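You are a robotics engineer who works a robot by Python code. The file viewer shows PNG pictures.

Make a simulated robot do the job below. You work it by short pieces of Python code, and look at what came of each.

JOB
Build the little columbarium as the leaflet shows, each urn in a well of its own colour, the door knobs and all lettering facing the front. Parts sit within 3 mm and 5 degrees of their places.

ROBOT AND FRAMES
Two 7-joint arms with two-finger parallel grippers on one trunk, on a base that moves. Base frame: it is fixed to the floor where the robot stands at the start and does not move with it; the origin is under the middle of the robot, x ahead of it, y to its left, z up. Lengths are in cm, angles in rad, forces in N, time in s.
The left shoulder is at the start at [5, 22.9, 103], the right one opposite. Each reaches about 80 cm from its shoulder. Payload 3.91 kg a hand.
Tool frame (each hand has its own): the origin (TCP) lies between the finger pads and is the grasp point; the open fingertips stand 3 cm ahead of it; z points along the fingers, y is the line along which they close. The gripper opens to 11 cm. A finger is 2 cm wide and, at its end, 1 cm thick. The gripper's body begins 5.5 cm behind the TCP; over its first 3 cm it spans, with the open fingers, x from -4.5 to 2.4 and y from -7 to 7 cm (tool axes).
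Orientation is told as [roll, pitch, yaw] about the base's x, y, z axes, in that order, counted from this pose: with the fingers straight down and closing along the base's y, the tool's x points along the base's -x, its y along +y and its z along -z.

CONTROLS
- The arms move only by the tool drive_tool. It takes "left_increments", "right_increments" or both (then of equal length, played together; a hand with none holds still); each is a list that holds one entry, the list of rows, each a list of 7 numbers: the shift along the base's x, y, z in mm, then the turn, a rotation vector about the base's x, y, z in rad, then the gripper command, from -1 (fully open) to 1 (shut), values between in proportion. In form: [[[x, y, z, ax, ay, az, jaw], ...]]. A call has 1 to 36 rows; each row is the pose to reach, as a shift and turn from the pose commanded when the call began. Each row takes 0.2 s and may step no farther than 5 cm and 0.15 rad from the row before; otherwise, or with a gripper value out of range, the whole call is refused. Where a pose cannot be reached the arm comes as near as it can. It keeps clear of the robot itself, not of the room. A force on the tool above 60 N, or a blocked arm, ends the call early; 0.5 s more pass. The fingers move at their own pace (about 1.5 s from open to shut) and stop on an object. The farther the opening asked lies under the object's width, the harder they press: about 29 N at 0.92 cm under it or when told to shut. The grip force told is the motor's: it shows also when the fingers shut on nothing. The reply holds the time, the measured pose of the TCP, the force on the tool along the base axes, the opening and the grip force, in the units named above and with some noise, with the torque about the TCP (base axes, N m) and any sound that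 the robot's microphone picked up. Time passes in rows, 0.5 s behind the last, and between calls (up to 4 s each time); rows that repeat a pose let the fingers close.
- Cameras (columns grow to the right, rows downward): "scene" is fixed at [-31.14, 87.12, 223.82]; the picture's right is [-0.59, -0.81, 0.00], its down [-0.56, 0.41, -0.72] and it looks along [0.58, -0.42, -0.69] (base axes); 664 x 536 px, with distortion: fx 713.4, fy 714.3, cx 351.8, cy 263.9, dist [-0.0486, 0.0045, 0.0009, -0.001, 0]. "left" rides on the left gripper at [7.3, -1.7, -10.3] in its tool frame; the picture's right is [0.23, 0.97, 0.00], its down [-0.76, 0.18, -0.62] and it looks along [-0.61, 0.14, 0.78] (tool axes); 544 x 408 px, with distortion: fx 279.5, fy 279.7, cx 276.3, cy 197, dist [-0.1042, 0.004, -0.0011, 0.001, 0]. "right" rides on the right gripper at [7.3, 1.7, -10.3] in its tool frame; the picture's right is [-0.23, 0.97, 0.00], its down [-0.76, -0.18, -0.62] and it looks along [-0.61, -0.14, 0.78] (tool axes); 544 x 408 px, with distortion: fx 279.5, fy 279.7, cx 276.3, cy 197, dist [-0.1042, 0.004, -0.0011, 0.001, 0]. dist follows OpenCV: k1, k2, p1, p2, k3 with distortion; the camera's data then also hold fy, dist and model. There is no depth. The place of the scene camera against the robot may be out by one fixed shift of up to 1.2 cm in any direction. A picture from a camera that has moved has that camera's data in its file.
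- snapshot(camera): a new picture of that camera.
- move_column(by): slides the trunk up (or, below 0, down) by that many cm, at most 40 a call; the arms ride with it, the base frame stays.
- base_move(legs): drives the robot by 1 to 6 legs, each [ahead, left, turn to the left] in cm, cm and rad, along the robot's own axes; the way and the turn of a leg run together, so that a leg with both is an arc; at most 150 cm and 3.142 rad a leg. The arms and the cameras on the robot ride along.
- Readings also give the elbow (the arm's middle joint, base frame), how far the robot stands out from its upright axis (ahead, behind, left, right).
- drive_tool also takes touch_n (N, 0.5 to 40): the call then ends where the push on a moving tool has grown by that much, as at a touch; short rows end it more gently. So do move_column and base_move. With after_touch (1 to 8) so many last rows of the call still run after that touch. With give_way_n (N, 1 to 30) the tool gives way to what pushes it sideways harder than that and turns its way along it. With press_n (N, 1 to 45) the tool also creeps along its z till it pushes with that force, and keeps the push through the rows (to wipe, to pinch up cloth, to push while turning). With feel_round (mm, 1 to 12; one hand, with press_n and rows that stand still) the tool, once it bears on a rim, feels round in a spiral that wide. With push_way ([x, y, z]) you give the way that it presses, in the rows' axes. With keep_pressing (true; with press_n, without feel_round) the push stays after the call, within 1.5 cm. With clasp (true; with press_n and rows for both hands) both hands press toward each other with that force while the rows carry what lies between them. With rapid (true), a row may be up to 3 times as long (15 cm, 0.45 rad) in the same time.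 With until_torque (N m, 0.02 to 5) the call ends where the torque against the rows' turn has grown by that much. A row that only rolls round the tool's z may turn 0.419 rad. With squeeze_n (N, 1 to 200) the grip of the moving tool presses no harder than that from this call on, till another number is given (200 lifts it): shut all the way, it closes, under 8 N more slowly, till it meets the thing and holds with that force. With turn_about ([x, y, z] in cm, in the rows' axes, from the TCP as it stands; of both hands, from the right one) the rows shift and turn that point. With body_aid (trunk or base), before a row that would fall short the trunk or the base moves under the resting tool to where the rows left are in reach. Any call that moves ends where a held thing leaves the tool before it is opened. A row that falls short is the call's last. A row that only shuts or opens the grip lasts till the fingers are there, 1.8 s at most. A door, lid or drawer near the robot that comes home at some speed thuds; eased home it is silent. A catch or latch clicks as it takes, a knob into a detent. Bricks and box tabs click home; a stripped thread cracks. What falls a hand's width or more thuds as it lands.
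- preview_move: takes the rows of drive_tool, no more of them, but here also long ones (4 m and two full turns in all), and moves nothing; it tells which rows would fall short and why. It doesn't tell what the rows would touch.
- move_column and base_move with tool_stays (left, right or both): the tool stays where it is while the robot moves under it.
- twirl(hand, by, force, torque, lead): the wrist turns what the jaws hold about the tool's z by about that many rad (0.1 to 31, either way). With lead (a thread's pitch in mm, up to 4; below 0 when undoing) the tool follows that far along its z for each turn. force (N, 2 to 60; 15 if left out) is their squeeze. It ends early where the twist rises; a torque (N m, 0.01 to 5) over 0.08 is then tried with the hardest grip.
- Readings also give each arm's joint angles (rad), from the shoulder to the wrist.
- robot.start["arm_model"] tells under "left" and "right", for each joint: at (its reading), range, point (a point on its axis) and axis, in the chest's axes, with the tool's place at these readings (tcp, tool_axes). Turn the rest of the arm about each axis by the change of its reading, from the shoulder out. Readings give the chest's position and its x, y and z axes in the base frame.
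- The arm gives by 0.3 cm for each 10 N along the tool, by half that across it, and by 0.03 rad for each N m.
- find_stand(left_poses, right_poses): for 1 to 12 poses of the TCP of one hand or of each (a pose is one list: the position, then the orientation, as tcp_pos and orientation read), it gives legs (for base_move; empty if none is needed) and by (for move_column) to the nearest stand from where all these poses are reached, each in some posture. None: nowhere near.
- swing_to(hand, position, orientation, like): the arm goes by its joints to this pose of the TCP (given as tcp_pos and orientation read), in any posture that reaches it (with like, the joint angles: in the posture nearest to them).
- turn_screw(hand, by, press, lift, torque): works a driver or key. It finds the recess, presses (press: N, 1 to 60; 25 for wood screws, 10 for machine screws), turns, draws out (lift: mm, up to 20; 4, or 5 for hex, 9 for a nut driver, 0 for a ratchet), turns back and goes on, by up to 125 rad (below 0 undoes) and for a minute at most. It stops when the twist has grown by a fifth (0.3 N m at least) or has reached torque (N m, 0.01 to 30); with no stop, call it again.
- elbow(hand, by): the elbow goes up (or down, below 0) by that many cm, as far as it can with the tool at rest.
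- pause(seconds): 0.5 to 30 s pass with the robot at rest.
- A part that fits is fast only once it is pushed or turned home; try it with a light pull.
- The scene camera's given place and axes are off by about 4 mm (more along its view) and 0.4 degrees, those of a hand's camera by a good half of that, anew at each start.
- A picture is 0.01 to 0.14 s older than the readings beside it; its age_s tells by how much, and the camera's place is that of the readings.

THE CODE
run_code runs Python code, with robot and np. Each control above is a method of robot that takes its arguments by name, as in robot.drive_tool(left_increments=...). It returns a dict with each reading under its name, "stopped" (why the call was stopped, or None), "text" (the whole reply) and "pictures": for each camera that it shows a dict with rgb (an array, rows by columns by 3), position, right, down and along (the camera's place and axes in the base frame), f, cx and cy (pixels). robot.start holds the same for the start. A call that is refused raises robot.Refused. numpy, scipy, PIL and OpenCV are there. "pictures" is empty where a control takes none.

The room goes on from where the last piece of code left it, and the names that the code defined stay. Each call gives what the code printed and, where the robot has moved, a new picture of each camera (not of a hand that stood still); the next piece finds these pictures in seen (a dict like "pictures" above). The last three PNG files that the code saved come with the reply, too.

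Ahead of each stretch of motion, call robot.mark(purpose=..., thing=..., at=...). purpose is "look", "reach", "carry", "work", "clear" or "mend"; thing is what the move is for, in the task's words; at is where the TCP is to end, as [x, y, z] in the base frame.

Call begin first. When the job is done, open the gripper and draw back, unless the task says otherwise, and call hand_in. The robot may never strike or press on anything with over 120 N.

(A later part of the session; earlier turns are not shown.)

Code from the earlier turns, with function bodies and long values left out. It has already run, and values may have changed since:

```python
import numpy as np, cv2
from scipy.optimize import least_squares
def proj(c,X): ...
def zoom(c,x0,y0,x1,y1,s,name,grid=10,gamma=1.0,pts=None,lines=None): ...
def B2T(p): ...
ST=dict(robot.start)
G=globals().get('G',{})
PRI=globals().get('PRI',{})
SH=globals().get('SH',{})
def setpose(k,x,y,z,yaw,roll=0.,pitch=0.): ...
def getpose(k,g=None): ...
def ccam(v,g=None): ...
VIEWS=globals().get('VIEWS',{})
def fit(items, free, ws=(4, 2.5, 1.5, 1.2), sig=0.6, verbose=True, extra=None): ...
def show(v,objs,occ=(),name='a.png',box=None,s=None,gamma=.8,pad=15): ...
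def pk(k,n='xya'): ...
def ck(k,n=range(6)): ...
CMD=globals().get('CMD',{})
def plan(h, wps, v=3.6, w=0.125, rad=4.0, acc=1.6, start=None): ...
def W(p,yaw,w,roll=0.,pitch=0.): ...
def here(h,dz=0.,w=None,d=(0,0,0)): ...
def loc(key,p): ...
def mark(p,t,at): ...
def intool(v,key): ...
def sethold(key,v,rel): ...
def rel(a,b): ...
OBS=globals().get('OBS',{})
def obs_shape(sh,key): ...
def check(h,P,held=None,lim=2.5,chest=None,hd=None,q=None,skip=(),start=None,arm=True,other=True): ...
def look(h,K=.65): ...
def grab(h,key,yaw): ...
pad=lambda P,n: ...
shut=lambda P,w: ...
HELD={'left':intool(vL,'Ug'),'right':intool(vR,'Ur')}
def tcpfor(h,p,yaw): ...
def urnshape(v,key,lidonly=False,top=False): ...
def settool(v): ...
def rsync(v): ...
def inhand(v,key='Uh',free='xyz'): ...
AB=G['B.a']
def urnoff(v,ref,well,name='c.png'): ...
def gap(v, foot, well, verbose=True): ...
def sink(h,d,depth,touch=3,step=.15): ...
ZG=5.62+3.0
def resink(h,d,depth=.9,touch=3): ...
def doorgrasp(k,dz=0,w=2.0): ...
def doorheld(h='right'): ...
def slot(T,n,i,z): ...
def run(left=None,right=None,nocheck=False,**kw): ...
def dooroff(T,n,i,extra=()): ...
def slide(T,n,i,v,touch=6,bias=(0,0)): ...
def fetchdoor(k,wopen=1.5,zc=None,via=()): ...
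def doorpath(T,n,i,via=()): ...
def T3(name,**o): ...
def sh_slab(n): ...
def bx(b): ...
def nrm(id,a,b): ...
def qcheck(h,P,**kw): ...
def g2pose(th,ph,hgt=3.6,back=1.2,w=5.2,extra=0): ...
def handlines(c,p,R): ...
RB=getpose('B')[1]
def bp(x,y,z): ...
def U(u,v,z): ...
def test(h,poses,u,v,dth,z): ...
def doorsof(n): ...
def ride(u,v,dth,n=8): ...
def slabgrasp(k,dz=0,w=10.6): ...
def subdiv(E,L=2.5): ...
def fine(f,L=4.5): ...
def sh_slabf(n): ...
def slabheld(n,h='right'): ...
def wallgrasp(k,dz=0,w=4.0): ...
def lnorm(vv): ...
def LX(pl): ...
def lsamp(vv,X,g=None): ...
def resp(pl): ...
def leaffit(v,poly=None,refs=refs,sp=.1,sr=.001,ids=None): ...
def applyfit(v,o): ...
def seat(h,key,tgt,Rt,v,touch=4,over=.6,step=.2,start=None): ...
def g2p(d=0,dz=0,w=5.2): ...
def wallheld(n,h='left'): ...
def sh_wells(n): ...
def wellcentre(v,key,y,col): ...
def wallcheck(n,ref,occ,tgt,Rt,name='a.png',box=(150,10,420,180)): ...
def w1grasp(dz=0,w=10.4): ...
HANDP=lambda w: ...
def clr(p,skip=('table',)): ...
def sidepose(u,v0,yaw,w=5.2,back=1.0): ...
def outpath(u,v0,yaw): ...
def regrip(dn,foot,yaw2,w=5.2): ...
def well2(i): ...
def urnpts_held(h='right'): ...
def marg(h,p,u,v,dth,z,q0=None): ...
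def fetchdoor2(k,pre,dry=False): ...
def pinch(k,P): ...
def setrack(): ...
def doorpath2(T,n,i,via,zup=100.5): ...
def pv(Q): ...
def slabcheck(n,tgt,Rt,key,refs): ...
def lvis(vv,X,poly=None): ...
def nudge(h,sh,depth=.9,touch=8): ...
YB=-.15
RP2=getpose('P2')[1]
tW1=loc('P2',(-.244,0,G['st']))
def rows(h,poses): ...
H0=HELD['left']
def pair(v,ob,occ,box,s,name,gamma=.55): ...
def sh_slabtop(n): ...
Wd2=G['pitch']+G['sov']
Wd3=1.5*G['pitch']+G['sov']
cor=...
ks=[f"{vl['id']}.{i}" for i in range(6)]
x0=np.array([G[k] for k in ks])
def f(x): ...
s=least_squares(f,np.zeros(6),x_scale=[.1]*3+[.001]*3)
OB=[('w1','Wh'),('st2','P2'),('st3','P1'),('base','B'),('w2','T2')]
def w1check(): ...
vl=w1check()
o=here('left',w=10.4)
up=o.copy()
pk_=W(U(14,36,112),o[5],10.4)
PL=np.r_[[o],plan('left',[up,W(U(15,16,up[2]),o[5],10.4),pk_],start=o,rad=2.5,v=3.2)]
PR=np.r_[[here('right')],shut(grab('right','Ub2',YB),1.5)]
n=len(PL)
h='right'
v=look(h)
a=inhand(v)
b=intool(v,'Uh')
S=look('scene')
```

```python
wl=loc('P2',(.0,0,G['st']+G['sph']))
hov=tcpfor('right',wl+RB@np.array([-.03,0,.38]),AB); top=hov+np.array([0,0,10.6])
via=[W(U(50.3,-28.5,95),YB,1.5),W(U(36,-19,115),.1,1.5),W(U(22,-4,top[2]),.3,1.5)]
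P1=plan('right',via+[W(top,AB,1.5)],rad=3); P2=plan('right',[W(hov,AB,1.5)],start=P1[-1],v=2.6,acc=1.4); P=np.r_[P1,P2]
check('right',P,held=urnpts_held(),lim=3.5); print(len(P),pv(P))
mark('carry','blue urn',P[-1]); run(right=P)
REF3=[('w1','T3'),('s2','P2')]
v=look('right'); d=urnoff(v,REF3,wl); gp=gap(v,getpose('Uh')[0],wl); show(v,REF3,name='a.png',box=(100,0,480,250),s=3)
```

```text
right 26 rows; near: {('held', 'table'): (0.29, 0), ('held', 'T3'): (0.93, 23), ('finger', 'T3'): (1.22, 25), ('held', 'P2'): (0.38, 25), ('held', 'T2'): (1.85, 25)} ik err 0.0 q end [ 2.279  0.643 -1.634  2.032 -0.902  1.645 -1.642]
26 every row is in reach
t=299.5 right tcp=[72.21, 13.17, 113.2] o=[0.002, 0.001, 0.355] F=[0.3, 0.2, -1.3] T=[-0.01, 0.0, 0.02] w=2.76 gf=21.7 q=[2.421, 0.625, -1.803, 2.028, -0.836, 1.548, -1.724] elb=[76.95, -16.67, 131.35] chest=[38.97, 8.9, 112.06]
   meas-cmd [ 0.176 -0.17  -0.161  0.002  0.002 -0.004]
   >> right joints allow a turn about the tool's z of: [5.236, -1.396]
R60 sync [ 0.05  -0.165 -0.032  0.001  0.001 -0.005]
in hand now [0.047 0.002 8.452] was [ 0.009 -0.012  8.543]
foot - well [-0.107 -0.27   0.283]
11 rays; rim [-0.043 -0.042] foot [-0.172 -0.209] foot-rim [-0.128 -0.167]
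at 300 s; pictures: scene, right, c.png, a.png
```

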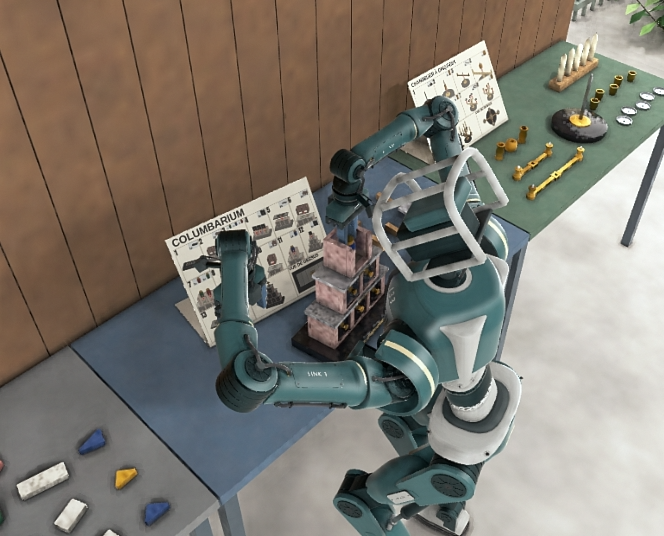

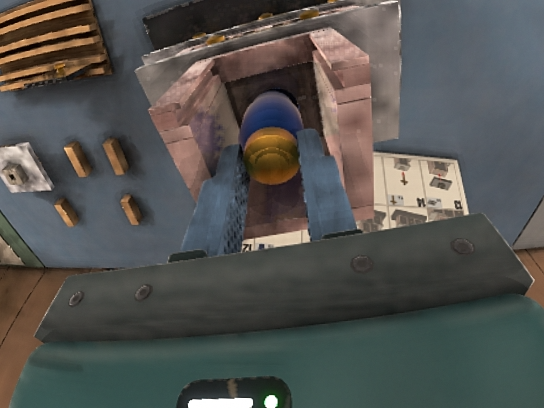

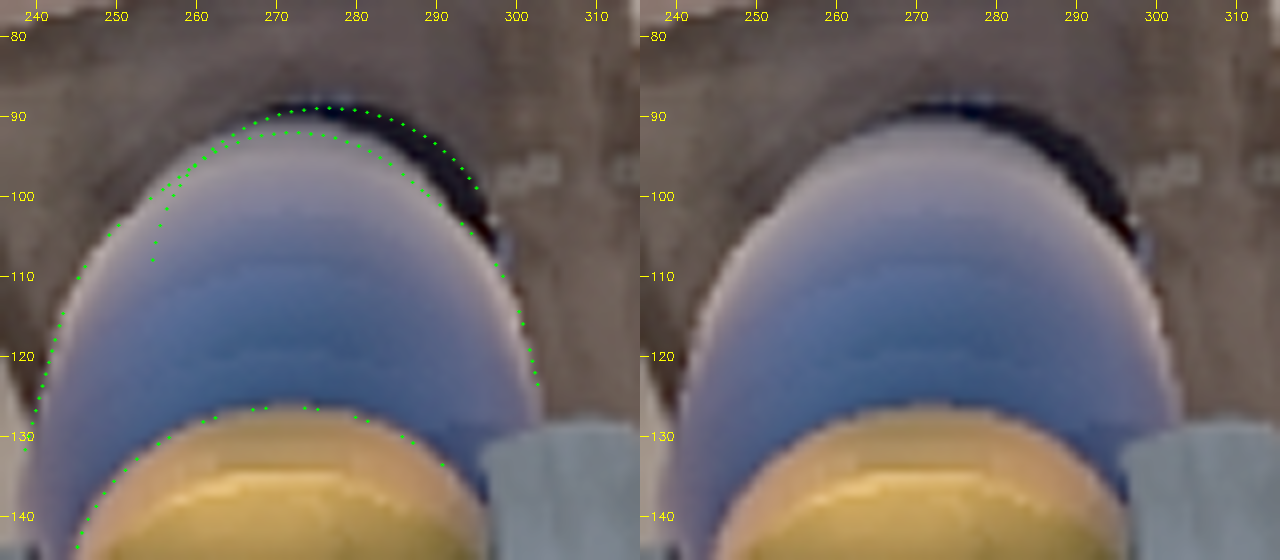

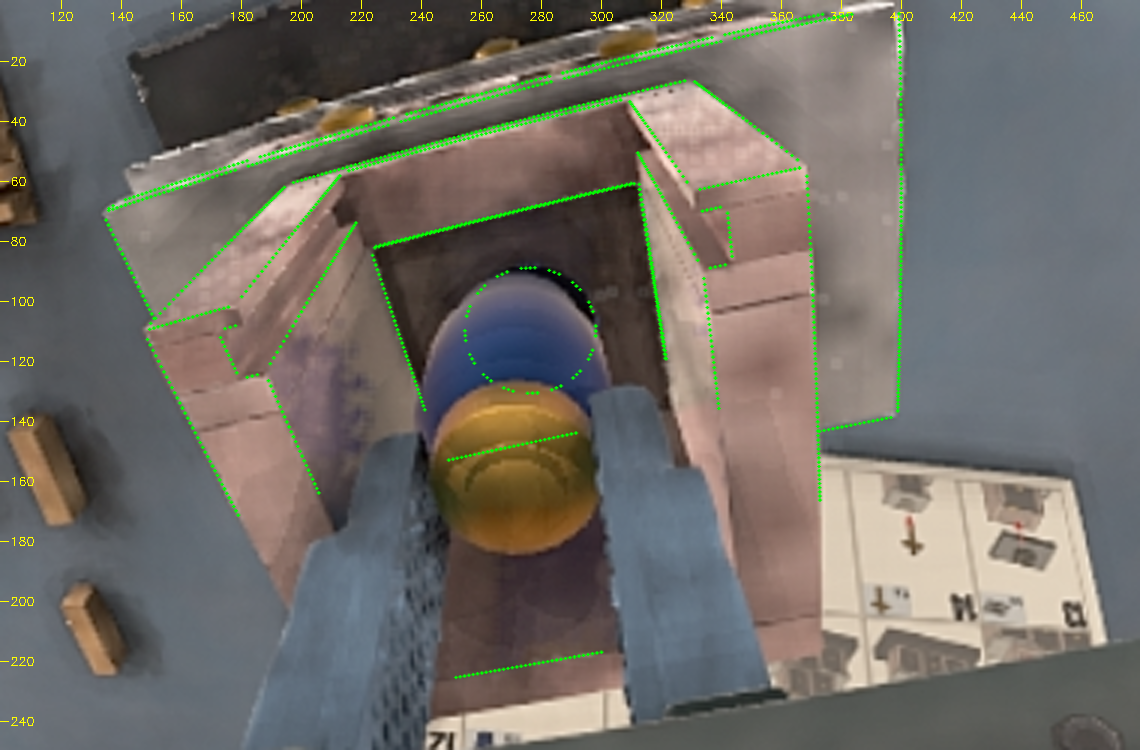

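```python
mark('carry','blue urn',CMD['right'][:3]+np.array([0,0,-.7]))
run(right=[here('right',dz=-.08,d=RB@np.array([.03,.25,0]))])
v=look('right'); d=urnoff(v,REF3,wl); gp=gap(v,getpose('Uh')[0],wl)
```

```text
t=300.1 right tcp=[72.1, 13.5, 113.26] o=[0.002, 0.003, 0.355] F=[0.3, -0.3, -1.8] T=[-0.01, -0.02, -0.03] w=2.76 gf=21.8 q=[2.419, 0.616, -1.799, 2.019, -0.834, 1.548, -1.723] elb=[76.49, -16.1, 131.67] chest=[38.96, 8.91, 112.06]
   meas-cmd [0.092 0.198 0.077 0.001 0.002 0.002]
   >> right joints allow a turn about the tool's z of: [5.236, -1.396]
R61 sync [0.024 0.069 0.149 0.002 0.001 0.003]
in hand now [0.046 0.004 8.452] was [ 0.009 -0.012  8.543]
foot - well [-0.04   0.044  0.377]
15 rays; rim [-0.034 -0.016] foot [-0.142  0.031] foot-rim [-0.108  0.048]
at 300 s; pictures: scene, right, c.png
```

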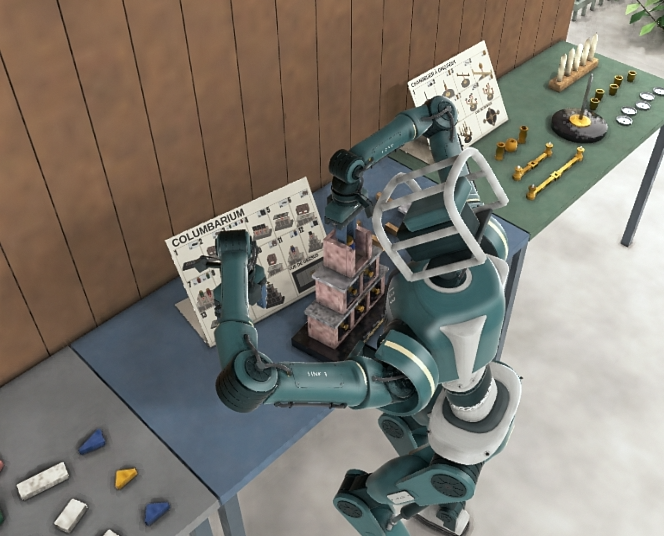

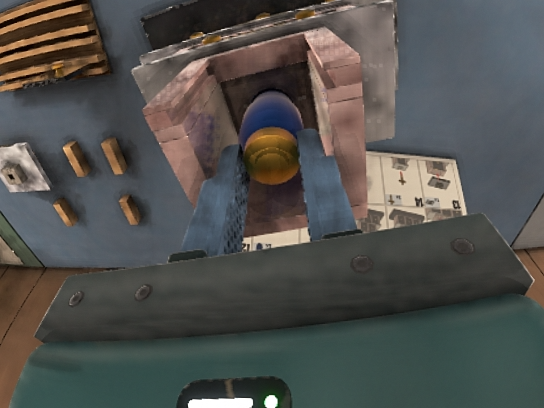

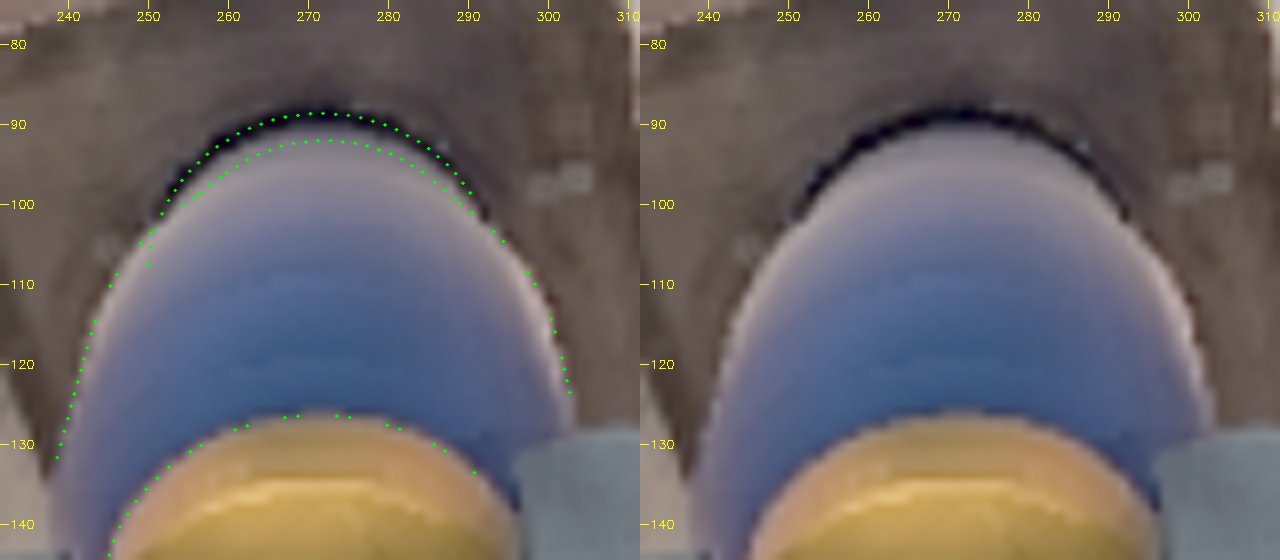

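```python
sink('right',np.array([.012,.04]),1.35)
v=look('right'); d=urnoff(v,REF3,wl)
```

```text
t=301.8 right tcp=[72.11, 13.61, 112.74] o=[0.001, 0.003, 0.355] F=[0.7, 0.5, -1.5] T=[-0.09, 0.0, 0.0] w=2.76 gf=21.7 q=[2.409, 0.613, -1.803, 2.028, -0.845, 1.539, -1.717] elb=[77.18, -16.04, 131.58] chest=[38.97, 8.89, 112.06]
   meas-cmd [ 0.085  0.29   0.732 -0.002  0.002  0.   ]
STOPPED: stopped in row 6 (right hand): the force on the tool changed by as much as was asked; the commanded pose now lies on the row's line, as far along as the tool got
   >> right joints allow a turn about the tool's z of: [5.236, -1.571]
   >> stopped in row 6 (right hand): the force on the tool changed by as much as was asked; the commanded pose now lies on the row's line, as far along as the tool got
went down 0.52
R62 sync [-0.011  0.109  0.078 -0.002  0.003 -0.   ]
in hand now [0.047 0.005 8.451] was [ 0.009 -0.012  8.543]
foot - well [ 0.002  0.082 -0.11 ]
at 302 s; pictures: scene, right, c.png
```

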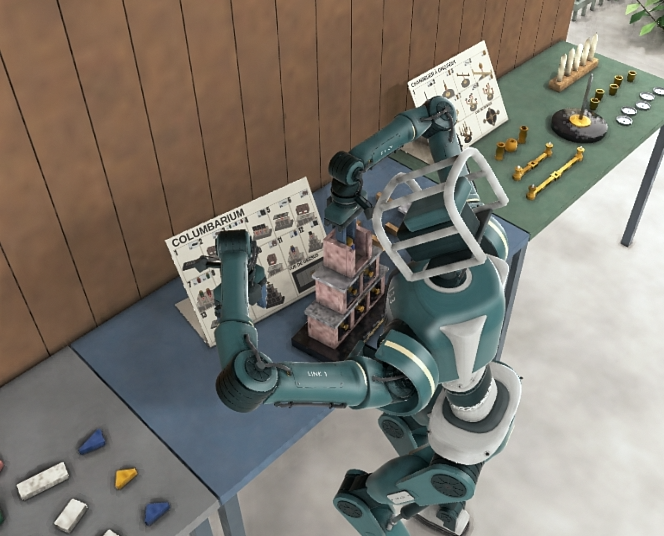

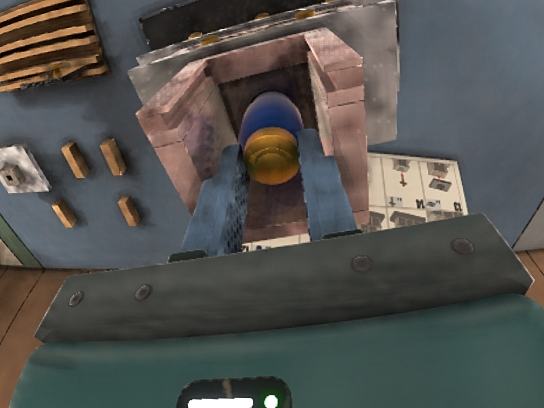

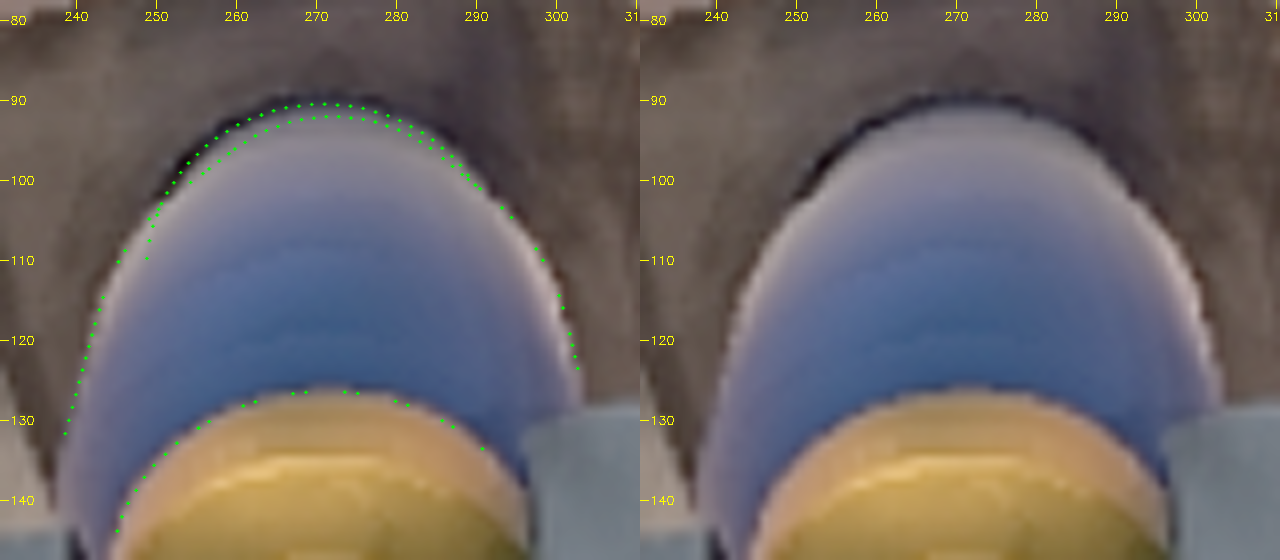

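```python
gp=gap(v,getpose('Uh')[0],wl)
resink('right',np.array([.05,.08]))
v=look('right'); d=urnoff(v,REF3,wl)
```

```text
13 rays; rim [-0.068  0.048] foot [-0.083  0.038] foot-rim [-0.015 -0.01 ]
t=304.0 right tcp=[72.07, 13.46, 112.39] o=[0.002, 0.001, 0.355] F=[0.2, 0.7, -0.5] T=[-0.02, 0.0, 0.0] w=2.76 gf=22.0 q=[2.402, 0.621, -1.801, 2.04, -0.853, 1.532, -1.71] elb=[77.32, -16.08, 131.16] chest=[38.96, 8.9, 112.06]
   meas-cmd [ 0.036  0.115  0.42   0.003 -0.001  0.002]
STOPPED: stopped in row 8 (right hand): the force on the tool changed by as much as was asked; the commanded pose now lies on the row's line, as far along as the tool got
   >> right joints allow a turn about the tool's z of: [5.236, -1.571]
   >> stopped in row 8 (right hand): the force on the tool changed by as much as was asked; the commanded pose now lies on the row's line, as far along as the tool got
went down 0.35
R63 sync [-0.047  0.03  -0.007  0.003 -0.001  0.002]
in hand now [ 0.037 -0.001  8.467] was [ 0.009 -0.012  8.543]
foot - well [-0.078  0.007 -0.5  ]
at 304 s; pictures: scene, right, c.png
```

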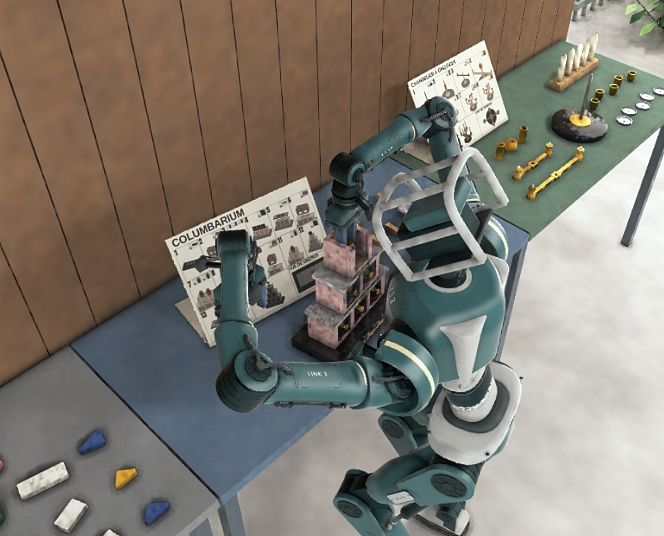

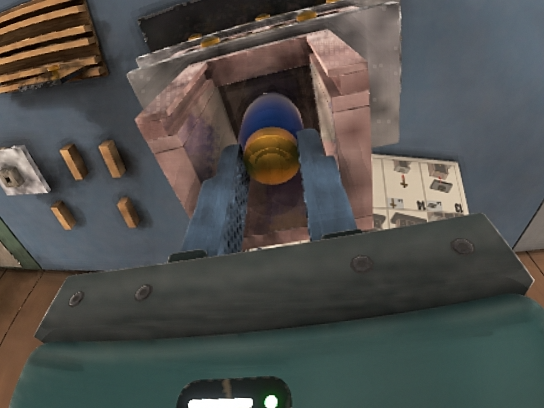

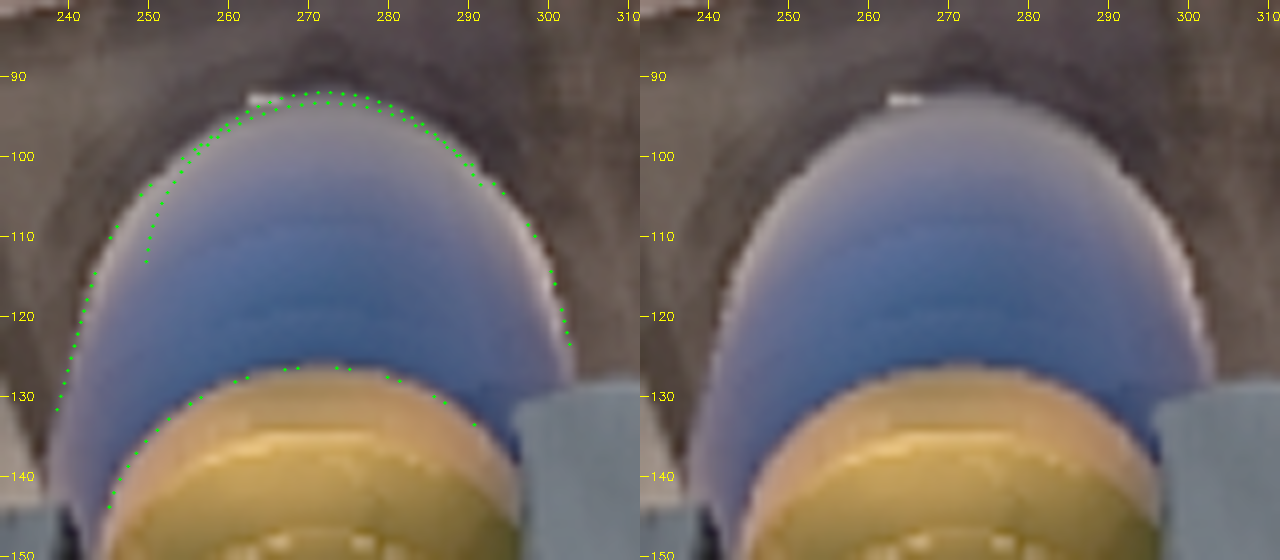

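```python
OBS['T3u']=obs_shape('u1','T3')
o=here('right',w=3.25); up=o.copy(); up[2]+=6.5
g=doorgrasp('D20'); top=g.copy(); top[2]+=4.2
P1=plan('right',[up,W(U(21,-11,116),-.35,2.8),W(U(20,-22,101.5),-1.1,2.2),top],start=o,rad=2.5); P2=plan('right',[g],start=P1[-1],v=2.4,acc=1.3); P=np.r_[[o],P1,P2]
check('right',P[1:],start=o,skip=('rack','T2u','T3u'),lim=3); print(len(P),pv(P))
hv=W(slot('T3',1,0,G['wh']+.6+8.6),AB-np.pi/2,0); t2=hv.copy(); t2[2]+=2.4; bt=hv.copy(); bt[2]-=8.5
back=[doorgrasp('D20',3.5),W(U(21,-24,99),-1.35,0),W(U(21,-11,122),-1.3,0),t2,hv,bt]
print(pv(list(P[::2])+[g]+back),'|',pv(list(P[::2])+[g]+back+[hv,W(U(12,16,122),-1.2,0)]))
```

```text
right 22 rows; near: {('finger', 'T3'): (0.4, 0), ('finger', 'doors'): (0.7, 21)} ik err 0.0 q end [ 2.352  2.029 -2.261  2.478 -1.742  1.841 -0.751]
23 every row is in reach
every row is in reach | every row is in reach
at 304 s; pictures: scene
```

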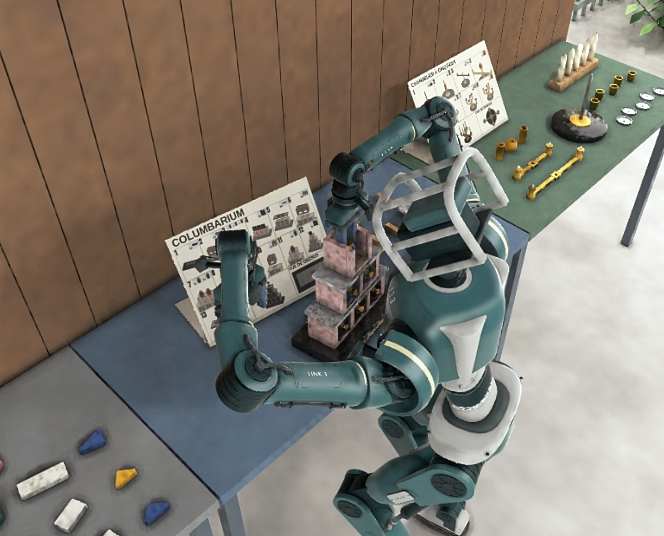

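```python
v=pinch('D20',P); setrack()
P=doorpath2('T3',1,0,[W(U(21,-24.5,99),-1.35,0),W(U(21.5,-14,116),-1.3,0),W(U(17,-6,124),-1.25,0)],95.6)
check('right',P,held=doorheld(),skip=(),lim=3); print(len(P),pv(list(P)+[bt]),'|',pv(list(P)+[W(U(12,16,122),-1.2,0)]))
```

```text
right 23 rows; near: {('finger', 'T3'): (0.04, 0), ('finger', 'T3u'): (-0.86, 0), ('finger', 'doors'): (0.7, 22)} ik err 0.0 q end [ 2.352  2.029 -2.261  2.478 -1.742  1.841 -0.751]
t=309.9 right tcp=[76.6, -14.66, 91.09] o=[0.004, 0.001, -1.385] F=[-0.2, 0.6, -0.7] T=[-0.02, 0.03, 0.0] w=0.54 gf=28.9 q=[2.079, 1.936, -2.082, 2.477, -1.703, 1.686, -0.719] elb=[59.58, -39.46, 106.65] chest=[38.93, 8.83, 112.37]
   meas-cmd [ 0.012  0.277 -0.065  0.002 -0.004  0.002]
   >> right joints allow a turn about the tool's z of: [3.665, -2.269]
R64 sync [0.005 0.206 0.043 0.003 0.001 0.003]
Dg.x=76.636(0.015) Dg.y=-14.992(0.029) Dg.a=0.183(0.004)
R64/Dg n=51 med=0.28
door in hand [-0.28  -0.013  8.694] [ 0.002 -0.002  0.004]
right 20 rows; near: {('held', 'table'): (0.8, 0), ('held', 'rack'): (-1.37, 0), ('held', 'T3'): (0.6, 19), ('held', 'T3u'): (3.0, 19)} ik err 0.0 q end [ 2.508  0.594 -1.624  1.906 -0.677  1.746 -0.096]
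20 every row is in reach | every row is in reach
at 310 s; pictures: scene, right, b.png
```

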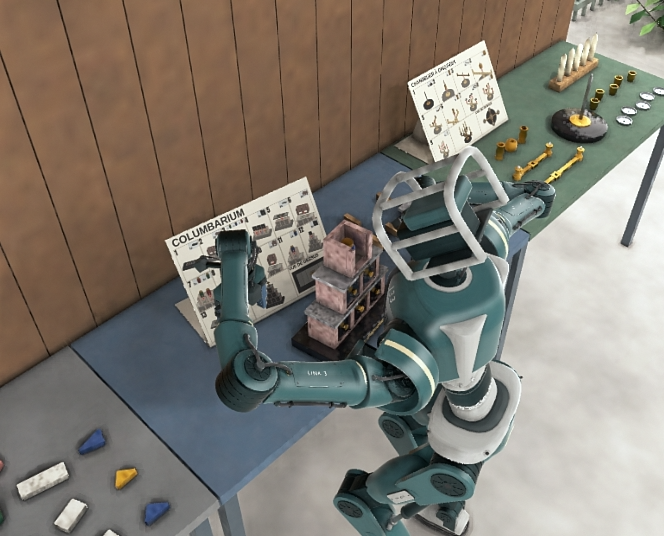

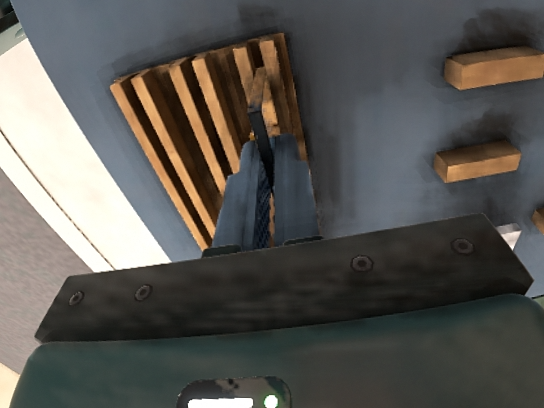

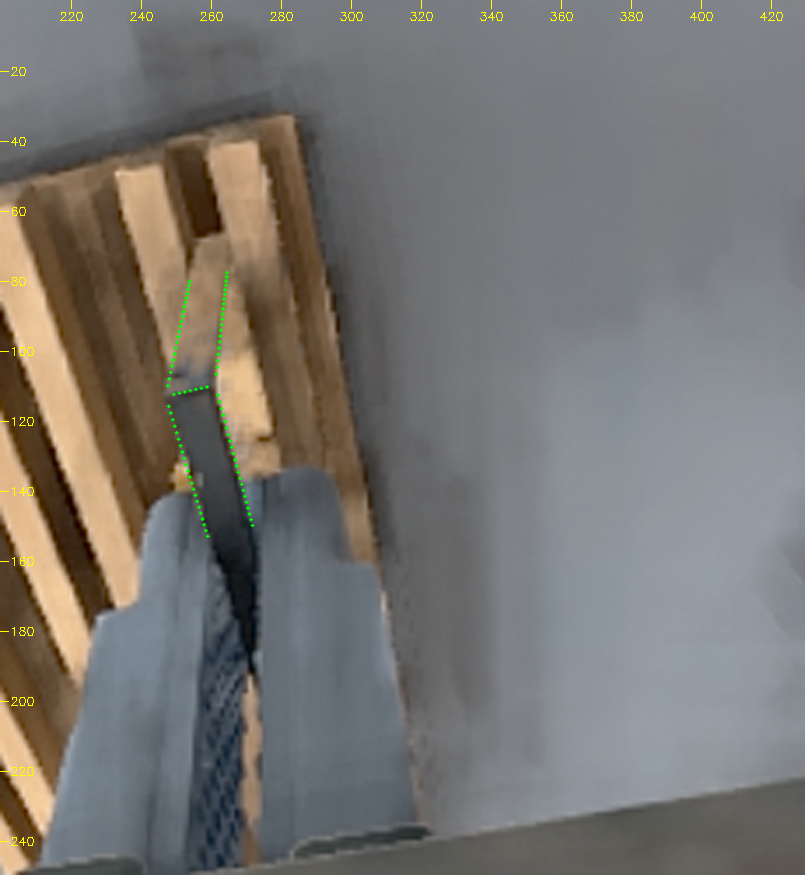

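```python
P=doorpath2('T3',1,0,[W(U(21,-24.5,101),-1.35,0),W(U(21.5,-14,116),-1.3,0),W(U(17,-6,124),-1.25,0)],97.4)
print(np.round([B2T(p[:3]) for p in P[:5]],1)); t1,t2_=pv(list(P)+[bt]),pv(list(P)+[W(U(12,16,122),-1.2,0)]); assert 'every' in t1 and 'every' in t2_
mark('carry','door',P[-1]); run(right=P)
v,d=dooroff('T3',1,0)
```

```text
[[ 14.2 -25.   92.3]
 [ 14.2 -25.   95.4]
 [ 15.9 -24.9  98.3]
 [ 19.  -24.7 100. ]
 [ 21.  -23.5 102.4]]
t=314.2 right tcp=[68.59, 12.18, 121.69] o=[-0.003, 0.004, -1.21] F=[0.0, 0.7, -0.7] T=[0.03, 0.03, 0.0] w=0.54 gf=28.7 q=[2.538, 0.588, -1.656, 1.895, -0.658, 1.737, -0.119] elb=[74.42, -16.51, 134.07] chest=[38.86, 8.76, 112.15]
   meas-cmd [ 0.179 -0.082 -0.043  0.001  0.005 -0.002]
   >> right joints allow a turn about the tool's z of: [3.316, -3.142]
R65 sync [ 0.039  0.058  0.045 -0.004  0.002 -0.002]

R65/T3 n=277 med=0.17
rsync [-0.054 -0.172 -0.03   0.001 -0.001  0.   ]
door - slot [-0.081 -0.087  0.615] turn [ 0.002  0.003 -0.002]
at 314 s; pictures: scene, right, a.png
```

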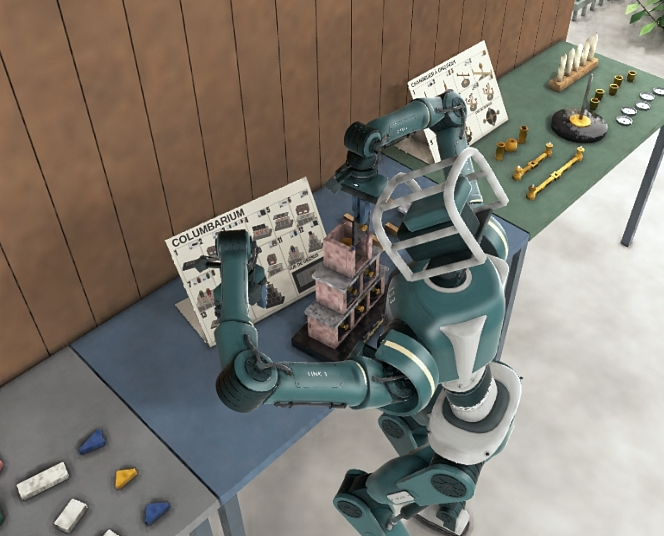

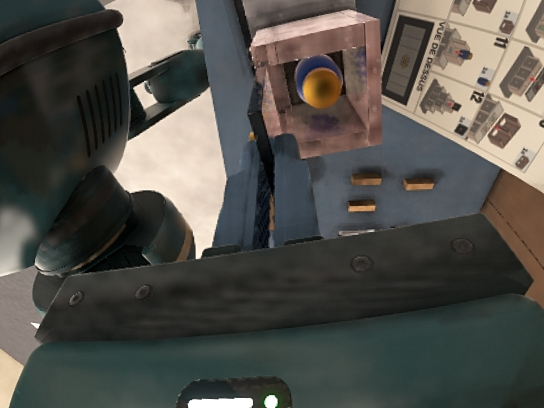

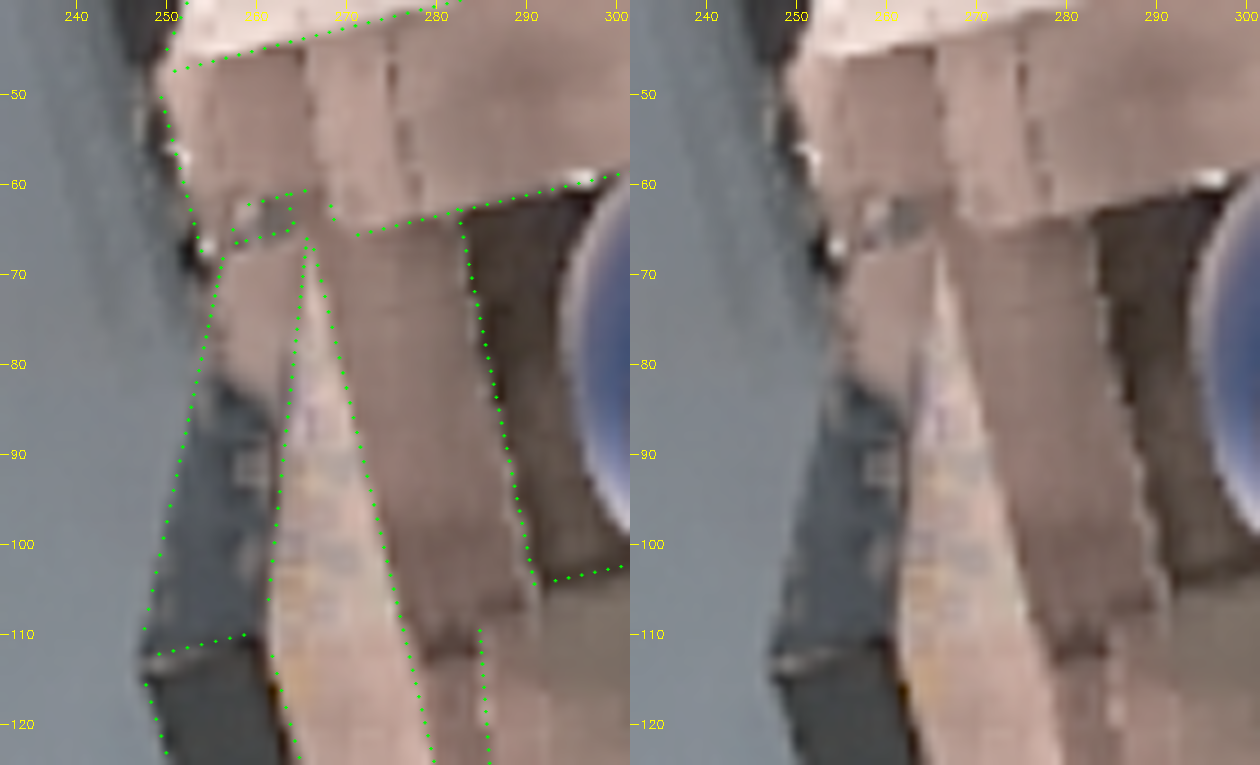

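```python
mark('carry','door',CMD['right'][:3]-np.array([0,0,8.3]))
z=slide('T3',1,0,v,bias=(0,.02))
v,d=dooroff('T3',1,0)
```

```text
t=319.4 right tcp=[68.61, 12.17, 113.34] o=[-0.003, 0.004, -1.21] F=[-0.2, -0.1, -0.8] T=[0.04, -0.02, 0.01] w=0.54 gf=28.9 q=[2.454, 0.628, -1.744, 2.119, -0.78, 1.531, -0.061] elb=[76.3, -16.63, 131.84] chest=[38.98, 8.87, 112.03]
   meas-cmd [ 0.206 -0.111  0.707  0.001  0.005 -0.002]
STOPPED: stopped in row 23 (right hand): the force on the tool changed by as much as was asked; the commanded pose now lies on the row's line, as far along as the tool got
   >> right joints allow a turn about the tool's z of: [3.491, -3.316]
   >> stopped in row 23 (right hand): the force on the tool changed by as much as was asked; the commanded pose now lies on the row's line, as far along as the tool got
door foot now -7.73 from the wall top
R66 sync [ 0.127  0.046  0.074 -0.004  0.001 -0.002]

R66/T3 n=358 med=0.17
rsync [-0.031 -0.081 -0.069  0.    -0.    -0.001]
door - slot [ 0.045 -0.039 -7.731] turn [ 0.001  0.004 -0.003]
at 319 s; pictures: scene, right, a.png
```

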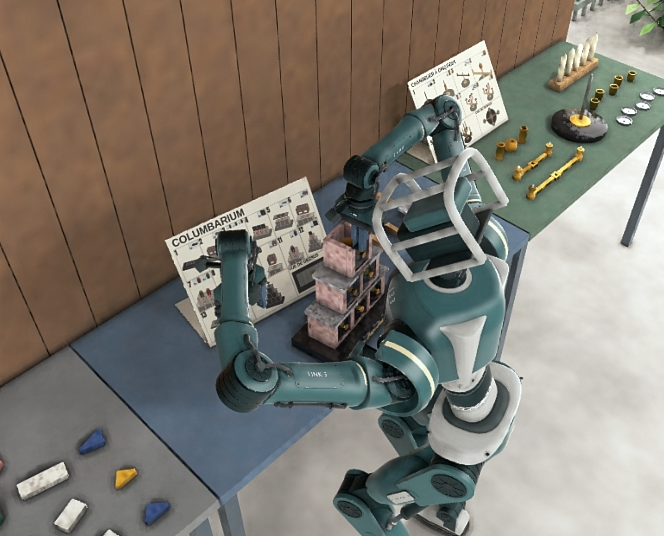

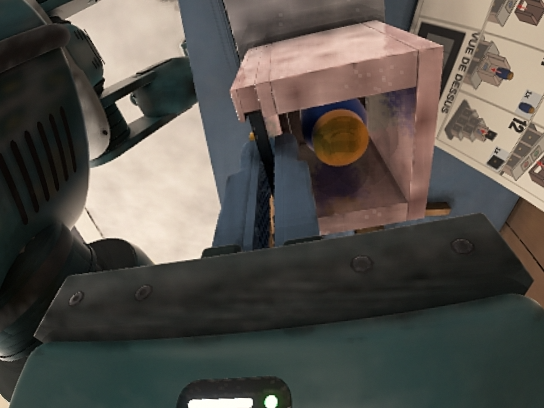

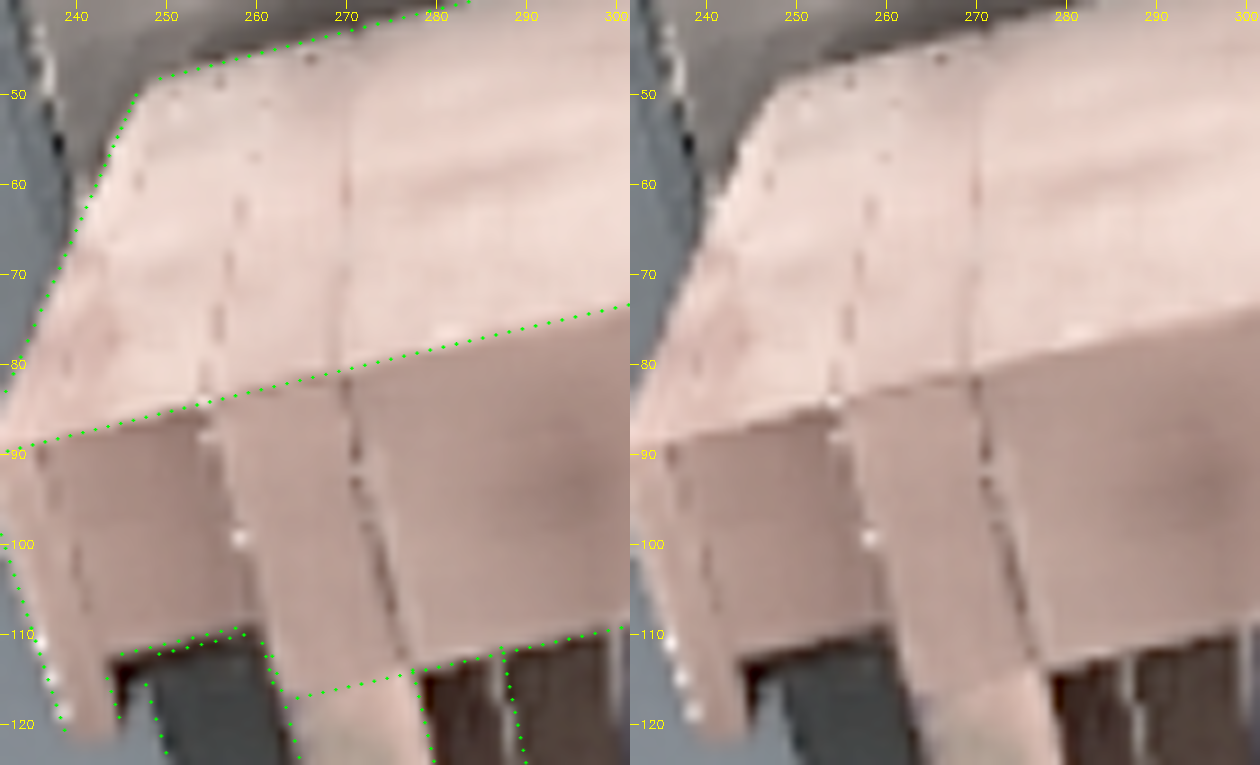

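```python
OBS['T3']=obs_shape('w1','T3')+obs_shape('d1','T3'); G.update(bsx=1.35,bsy=1.35,bsc=-.3,bsh=2.0,hole=.4); OBS['roof']=obs_shape('s1','S1')
def roofgrasp(dz=0,w=4.6): return W(loc('S1',(G['bsc'],0,G['st']+3.45+dz)),G['S1.a']-np.pi/2,w)
o=here('right',w=1.6); up=o.copy(); up[2]+=6
hov=roofgrasp(3.0); top=roofgrasp(8)
P=np.r_[[o],plan('right',[up,W(U(21,-12,117),-1.3,3),top,hov],start=o,rad=3)]
check('right',np.r_[P[1:],[roofgrasp()]],start=o,skip=('T2u','T3u'),lim=3.5)
mark('reach','roof',roofgrasp()); run(right=P)
v=look('right'); show(v,[('s1','S1')],name='a.png',box=(130,20,420,250),s=4); zoom(v,225,95,325,195,9,'b.png',gamma=.7)
```

```text
right 21 rows; near: {('finger', 'T3'): (0.43, 0), ('finger', 'roof'): (0.45, 20)} ik err 0.0 q end [ 2.202  1.744 -2.211  1.576 -1.673  1.555 -1.427]
t=324.4 right tcp=[94.45, -30.03, 91.87] o=[0.003, 0.0, -1.383] F=[-0.3, -0.6, 0.6] T=[0.02, 0.01, 0.01] w=4.64 gf=0.0 q=[2.175, 1.733, -2.11, 1.588, -1.662, 1.63, -1.421] elb=[65.24, -38.08, 109.43] chest=[38.92, 8.83, 111.97]
   meas-cmd [ 0.069  0.162 -0.287  0.001 -0.003  0.003]
   >> right joints allow a turn about the tool's z of: [4.363, -1.571]
R67 sync [-0.05   0.183 -0.089  0.001 -0.001  0.003]
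at 324 s; pictures: scene, right, a.png, b.png
```

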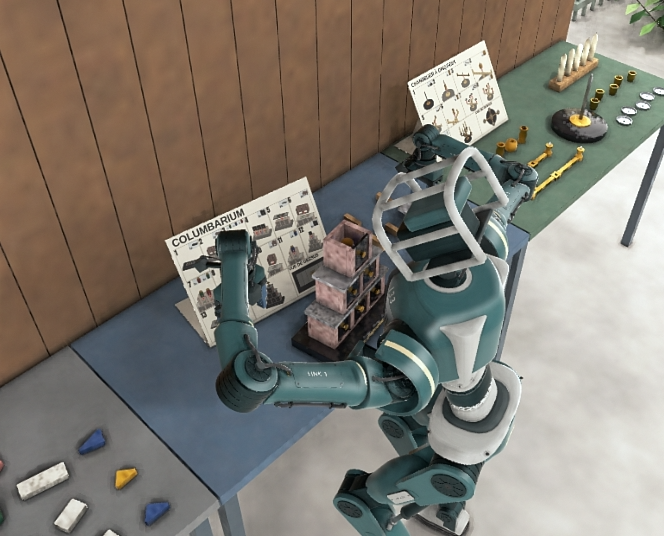

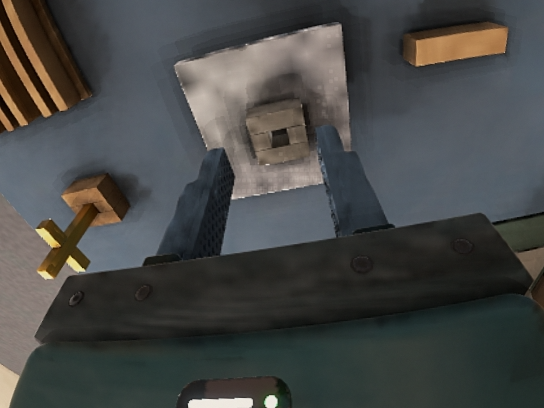

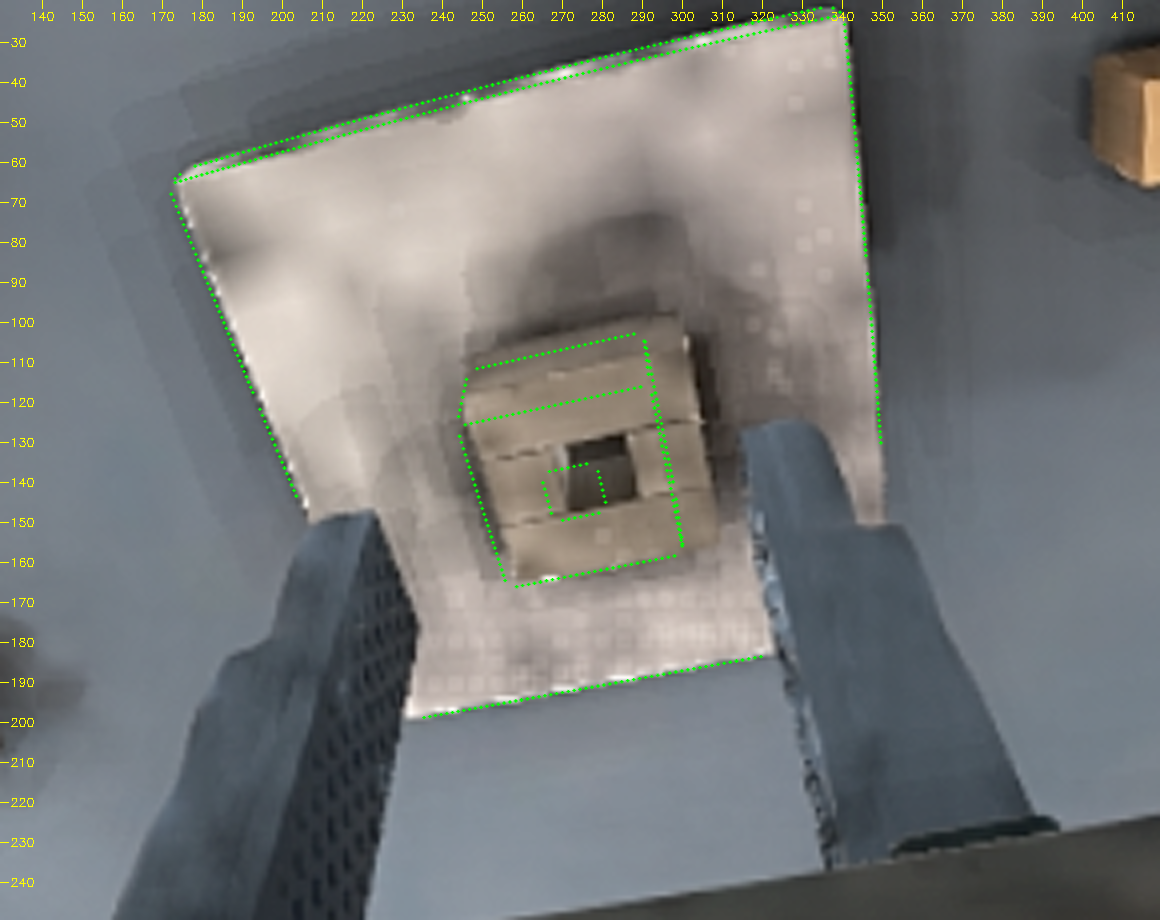

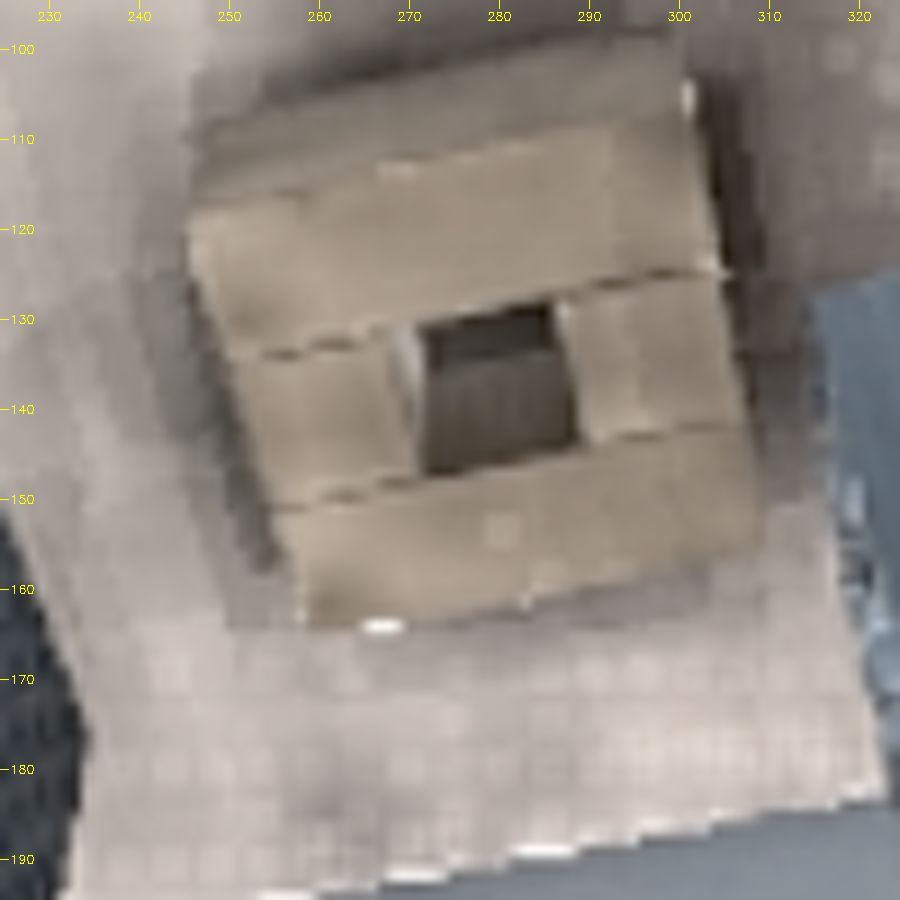

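```python
G.update(bsx=1.6,bsy=1.6,bsc=0.,bsh=1.5,hole=.58)
fit([(v,[('s1','S1')])],pk('S1'),ws=(3,2,1.3))
fit([(x,[('s1','S1')]) for x in [v]+[VIEWS[k] for k in('R50','R46','R45','R61')]],pk('S1')+['bsx','bsy','bsc','bsh','hole']+sum([ck(k) for k in('R50','R46','R45','R61')],[]),ws=(3,2,1.3))
show(v,[('s1','S1')],name='a.png',box=(225,85,325,185),s=9,gamma=.7); print(B2T(getpose('S1')[0]))
zoom(v,20,160,145,290,8,'b.png',gamma=.7); zoom(VIEWS['R11'],0,55,100,140,9,'c.png',gamma=.7)
```

```text
R67/S1 n=373 med=0.36
bsx=1.603(0.012) bsy=1.581(0.015) bsc=0.002(0.017) bsh=1.575(0.028) hole=0.548(0.020)
R67/S1 n=369 med=0.32 | R50/S1 n=131 med=0.20 | R46/S1 n=116 med=0.26 | R45/S1 n=101 med=0.17 | R61/S1 n=92 med=0.15
[ 29.191 -43.471  84.737]
at 324 s; pictures: a.png, b.png, c.png
```

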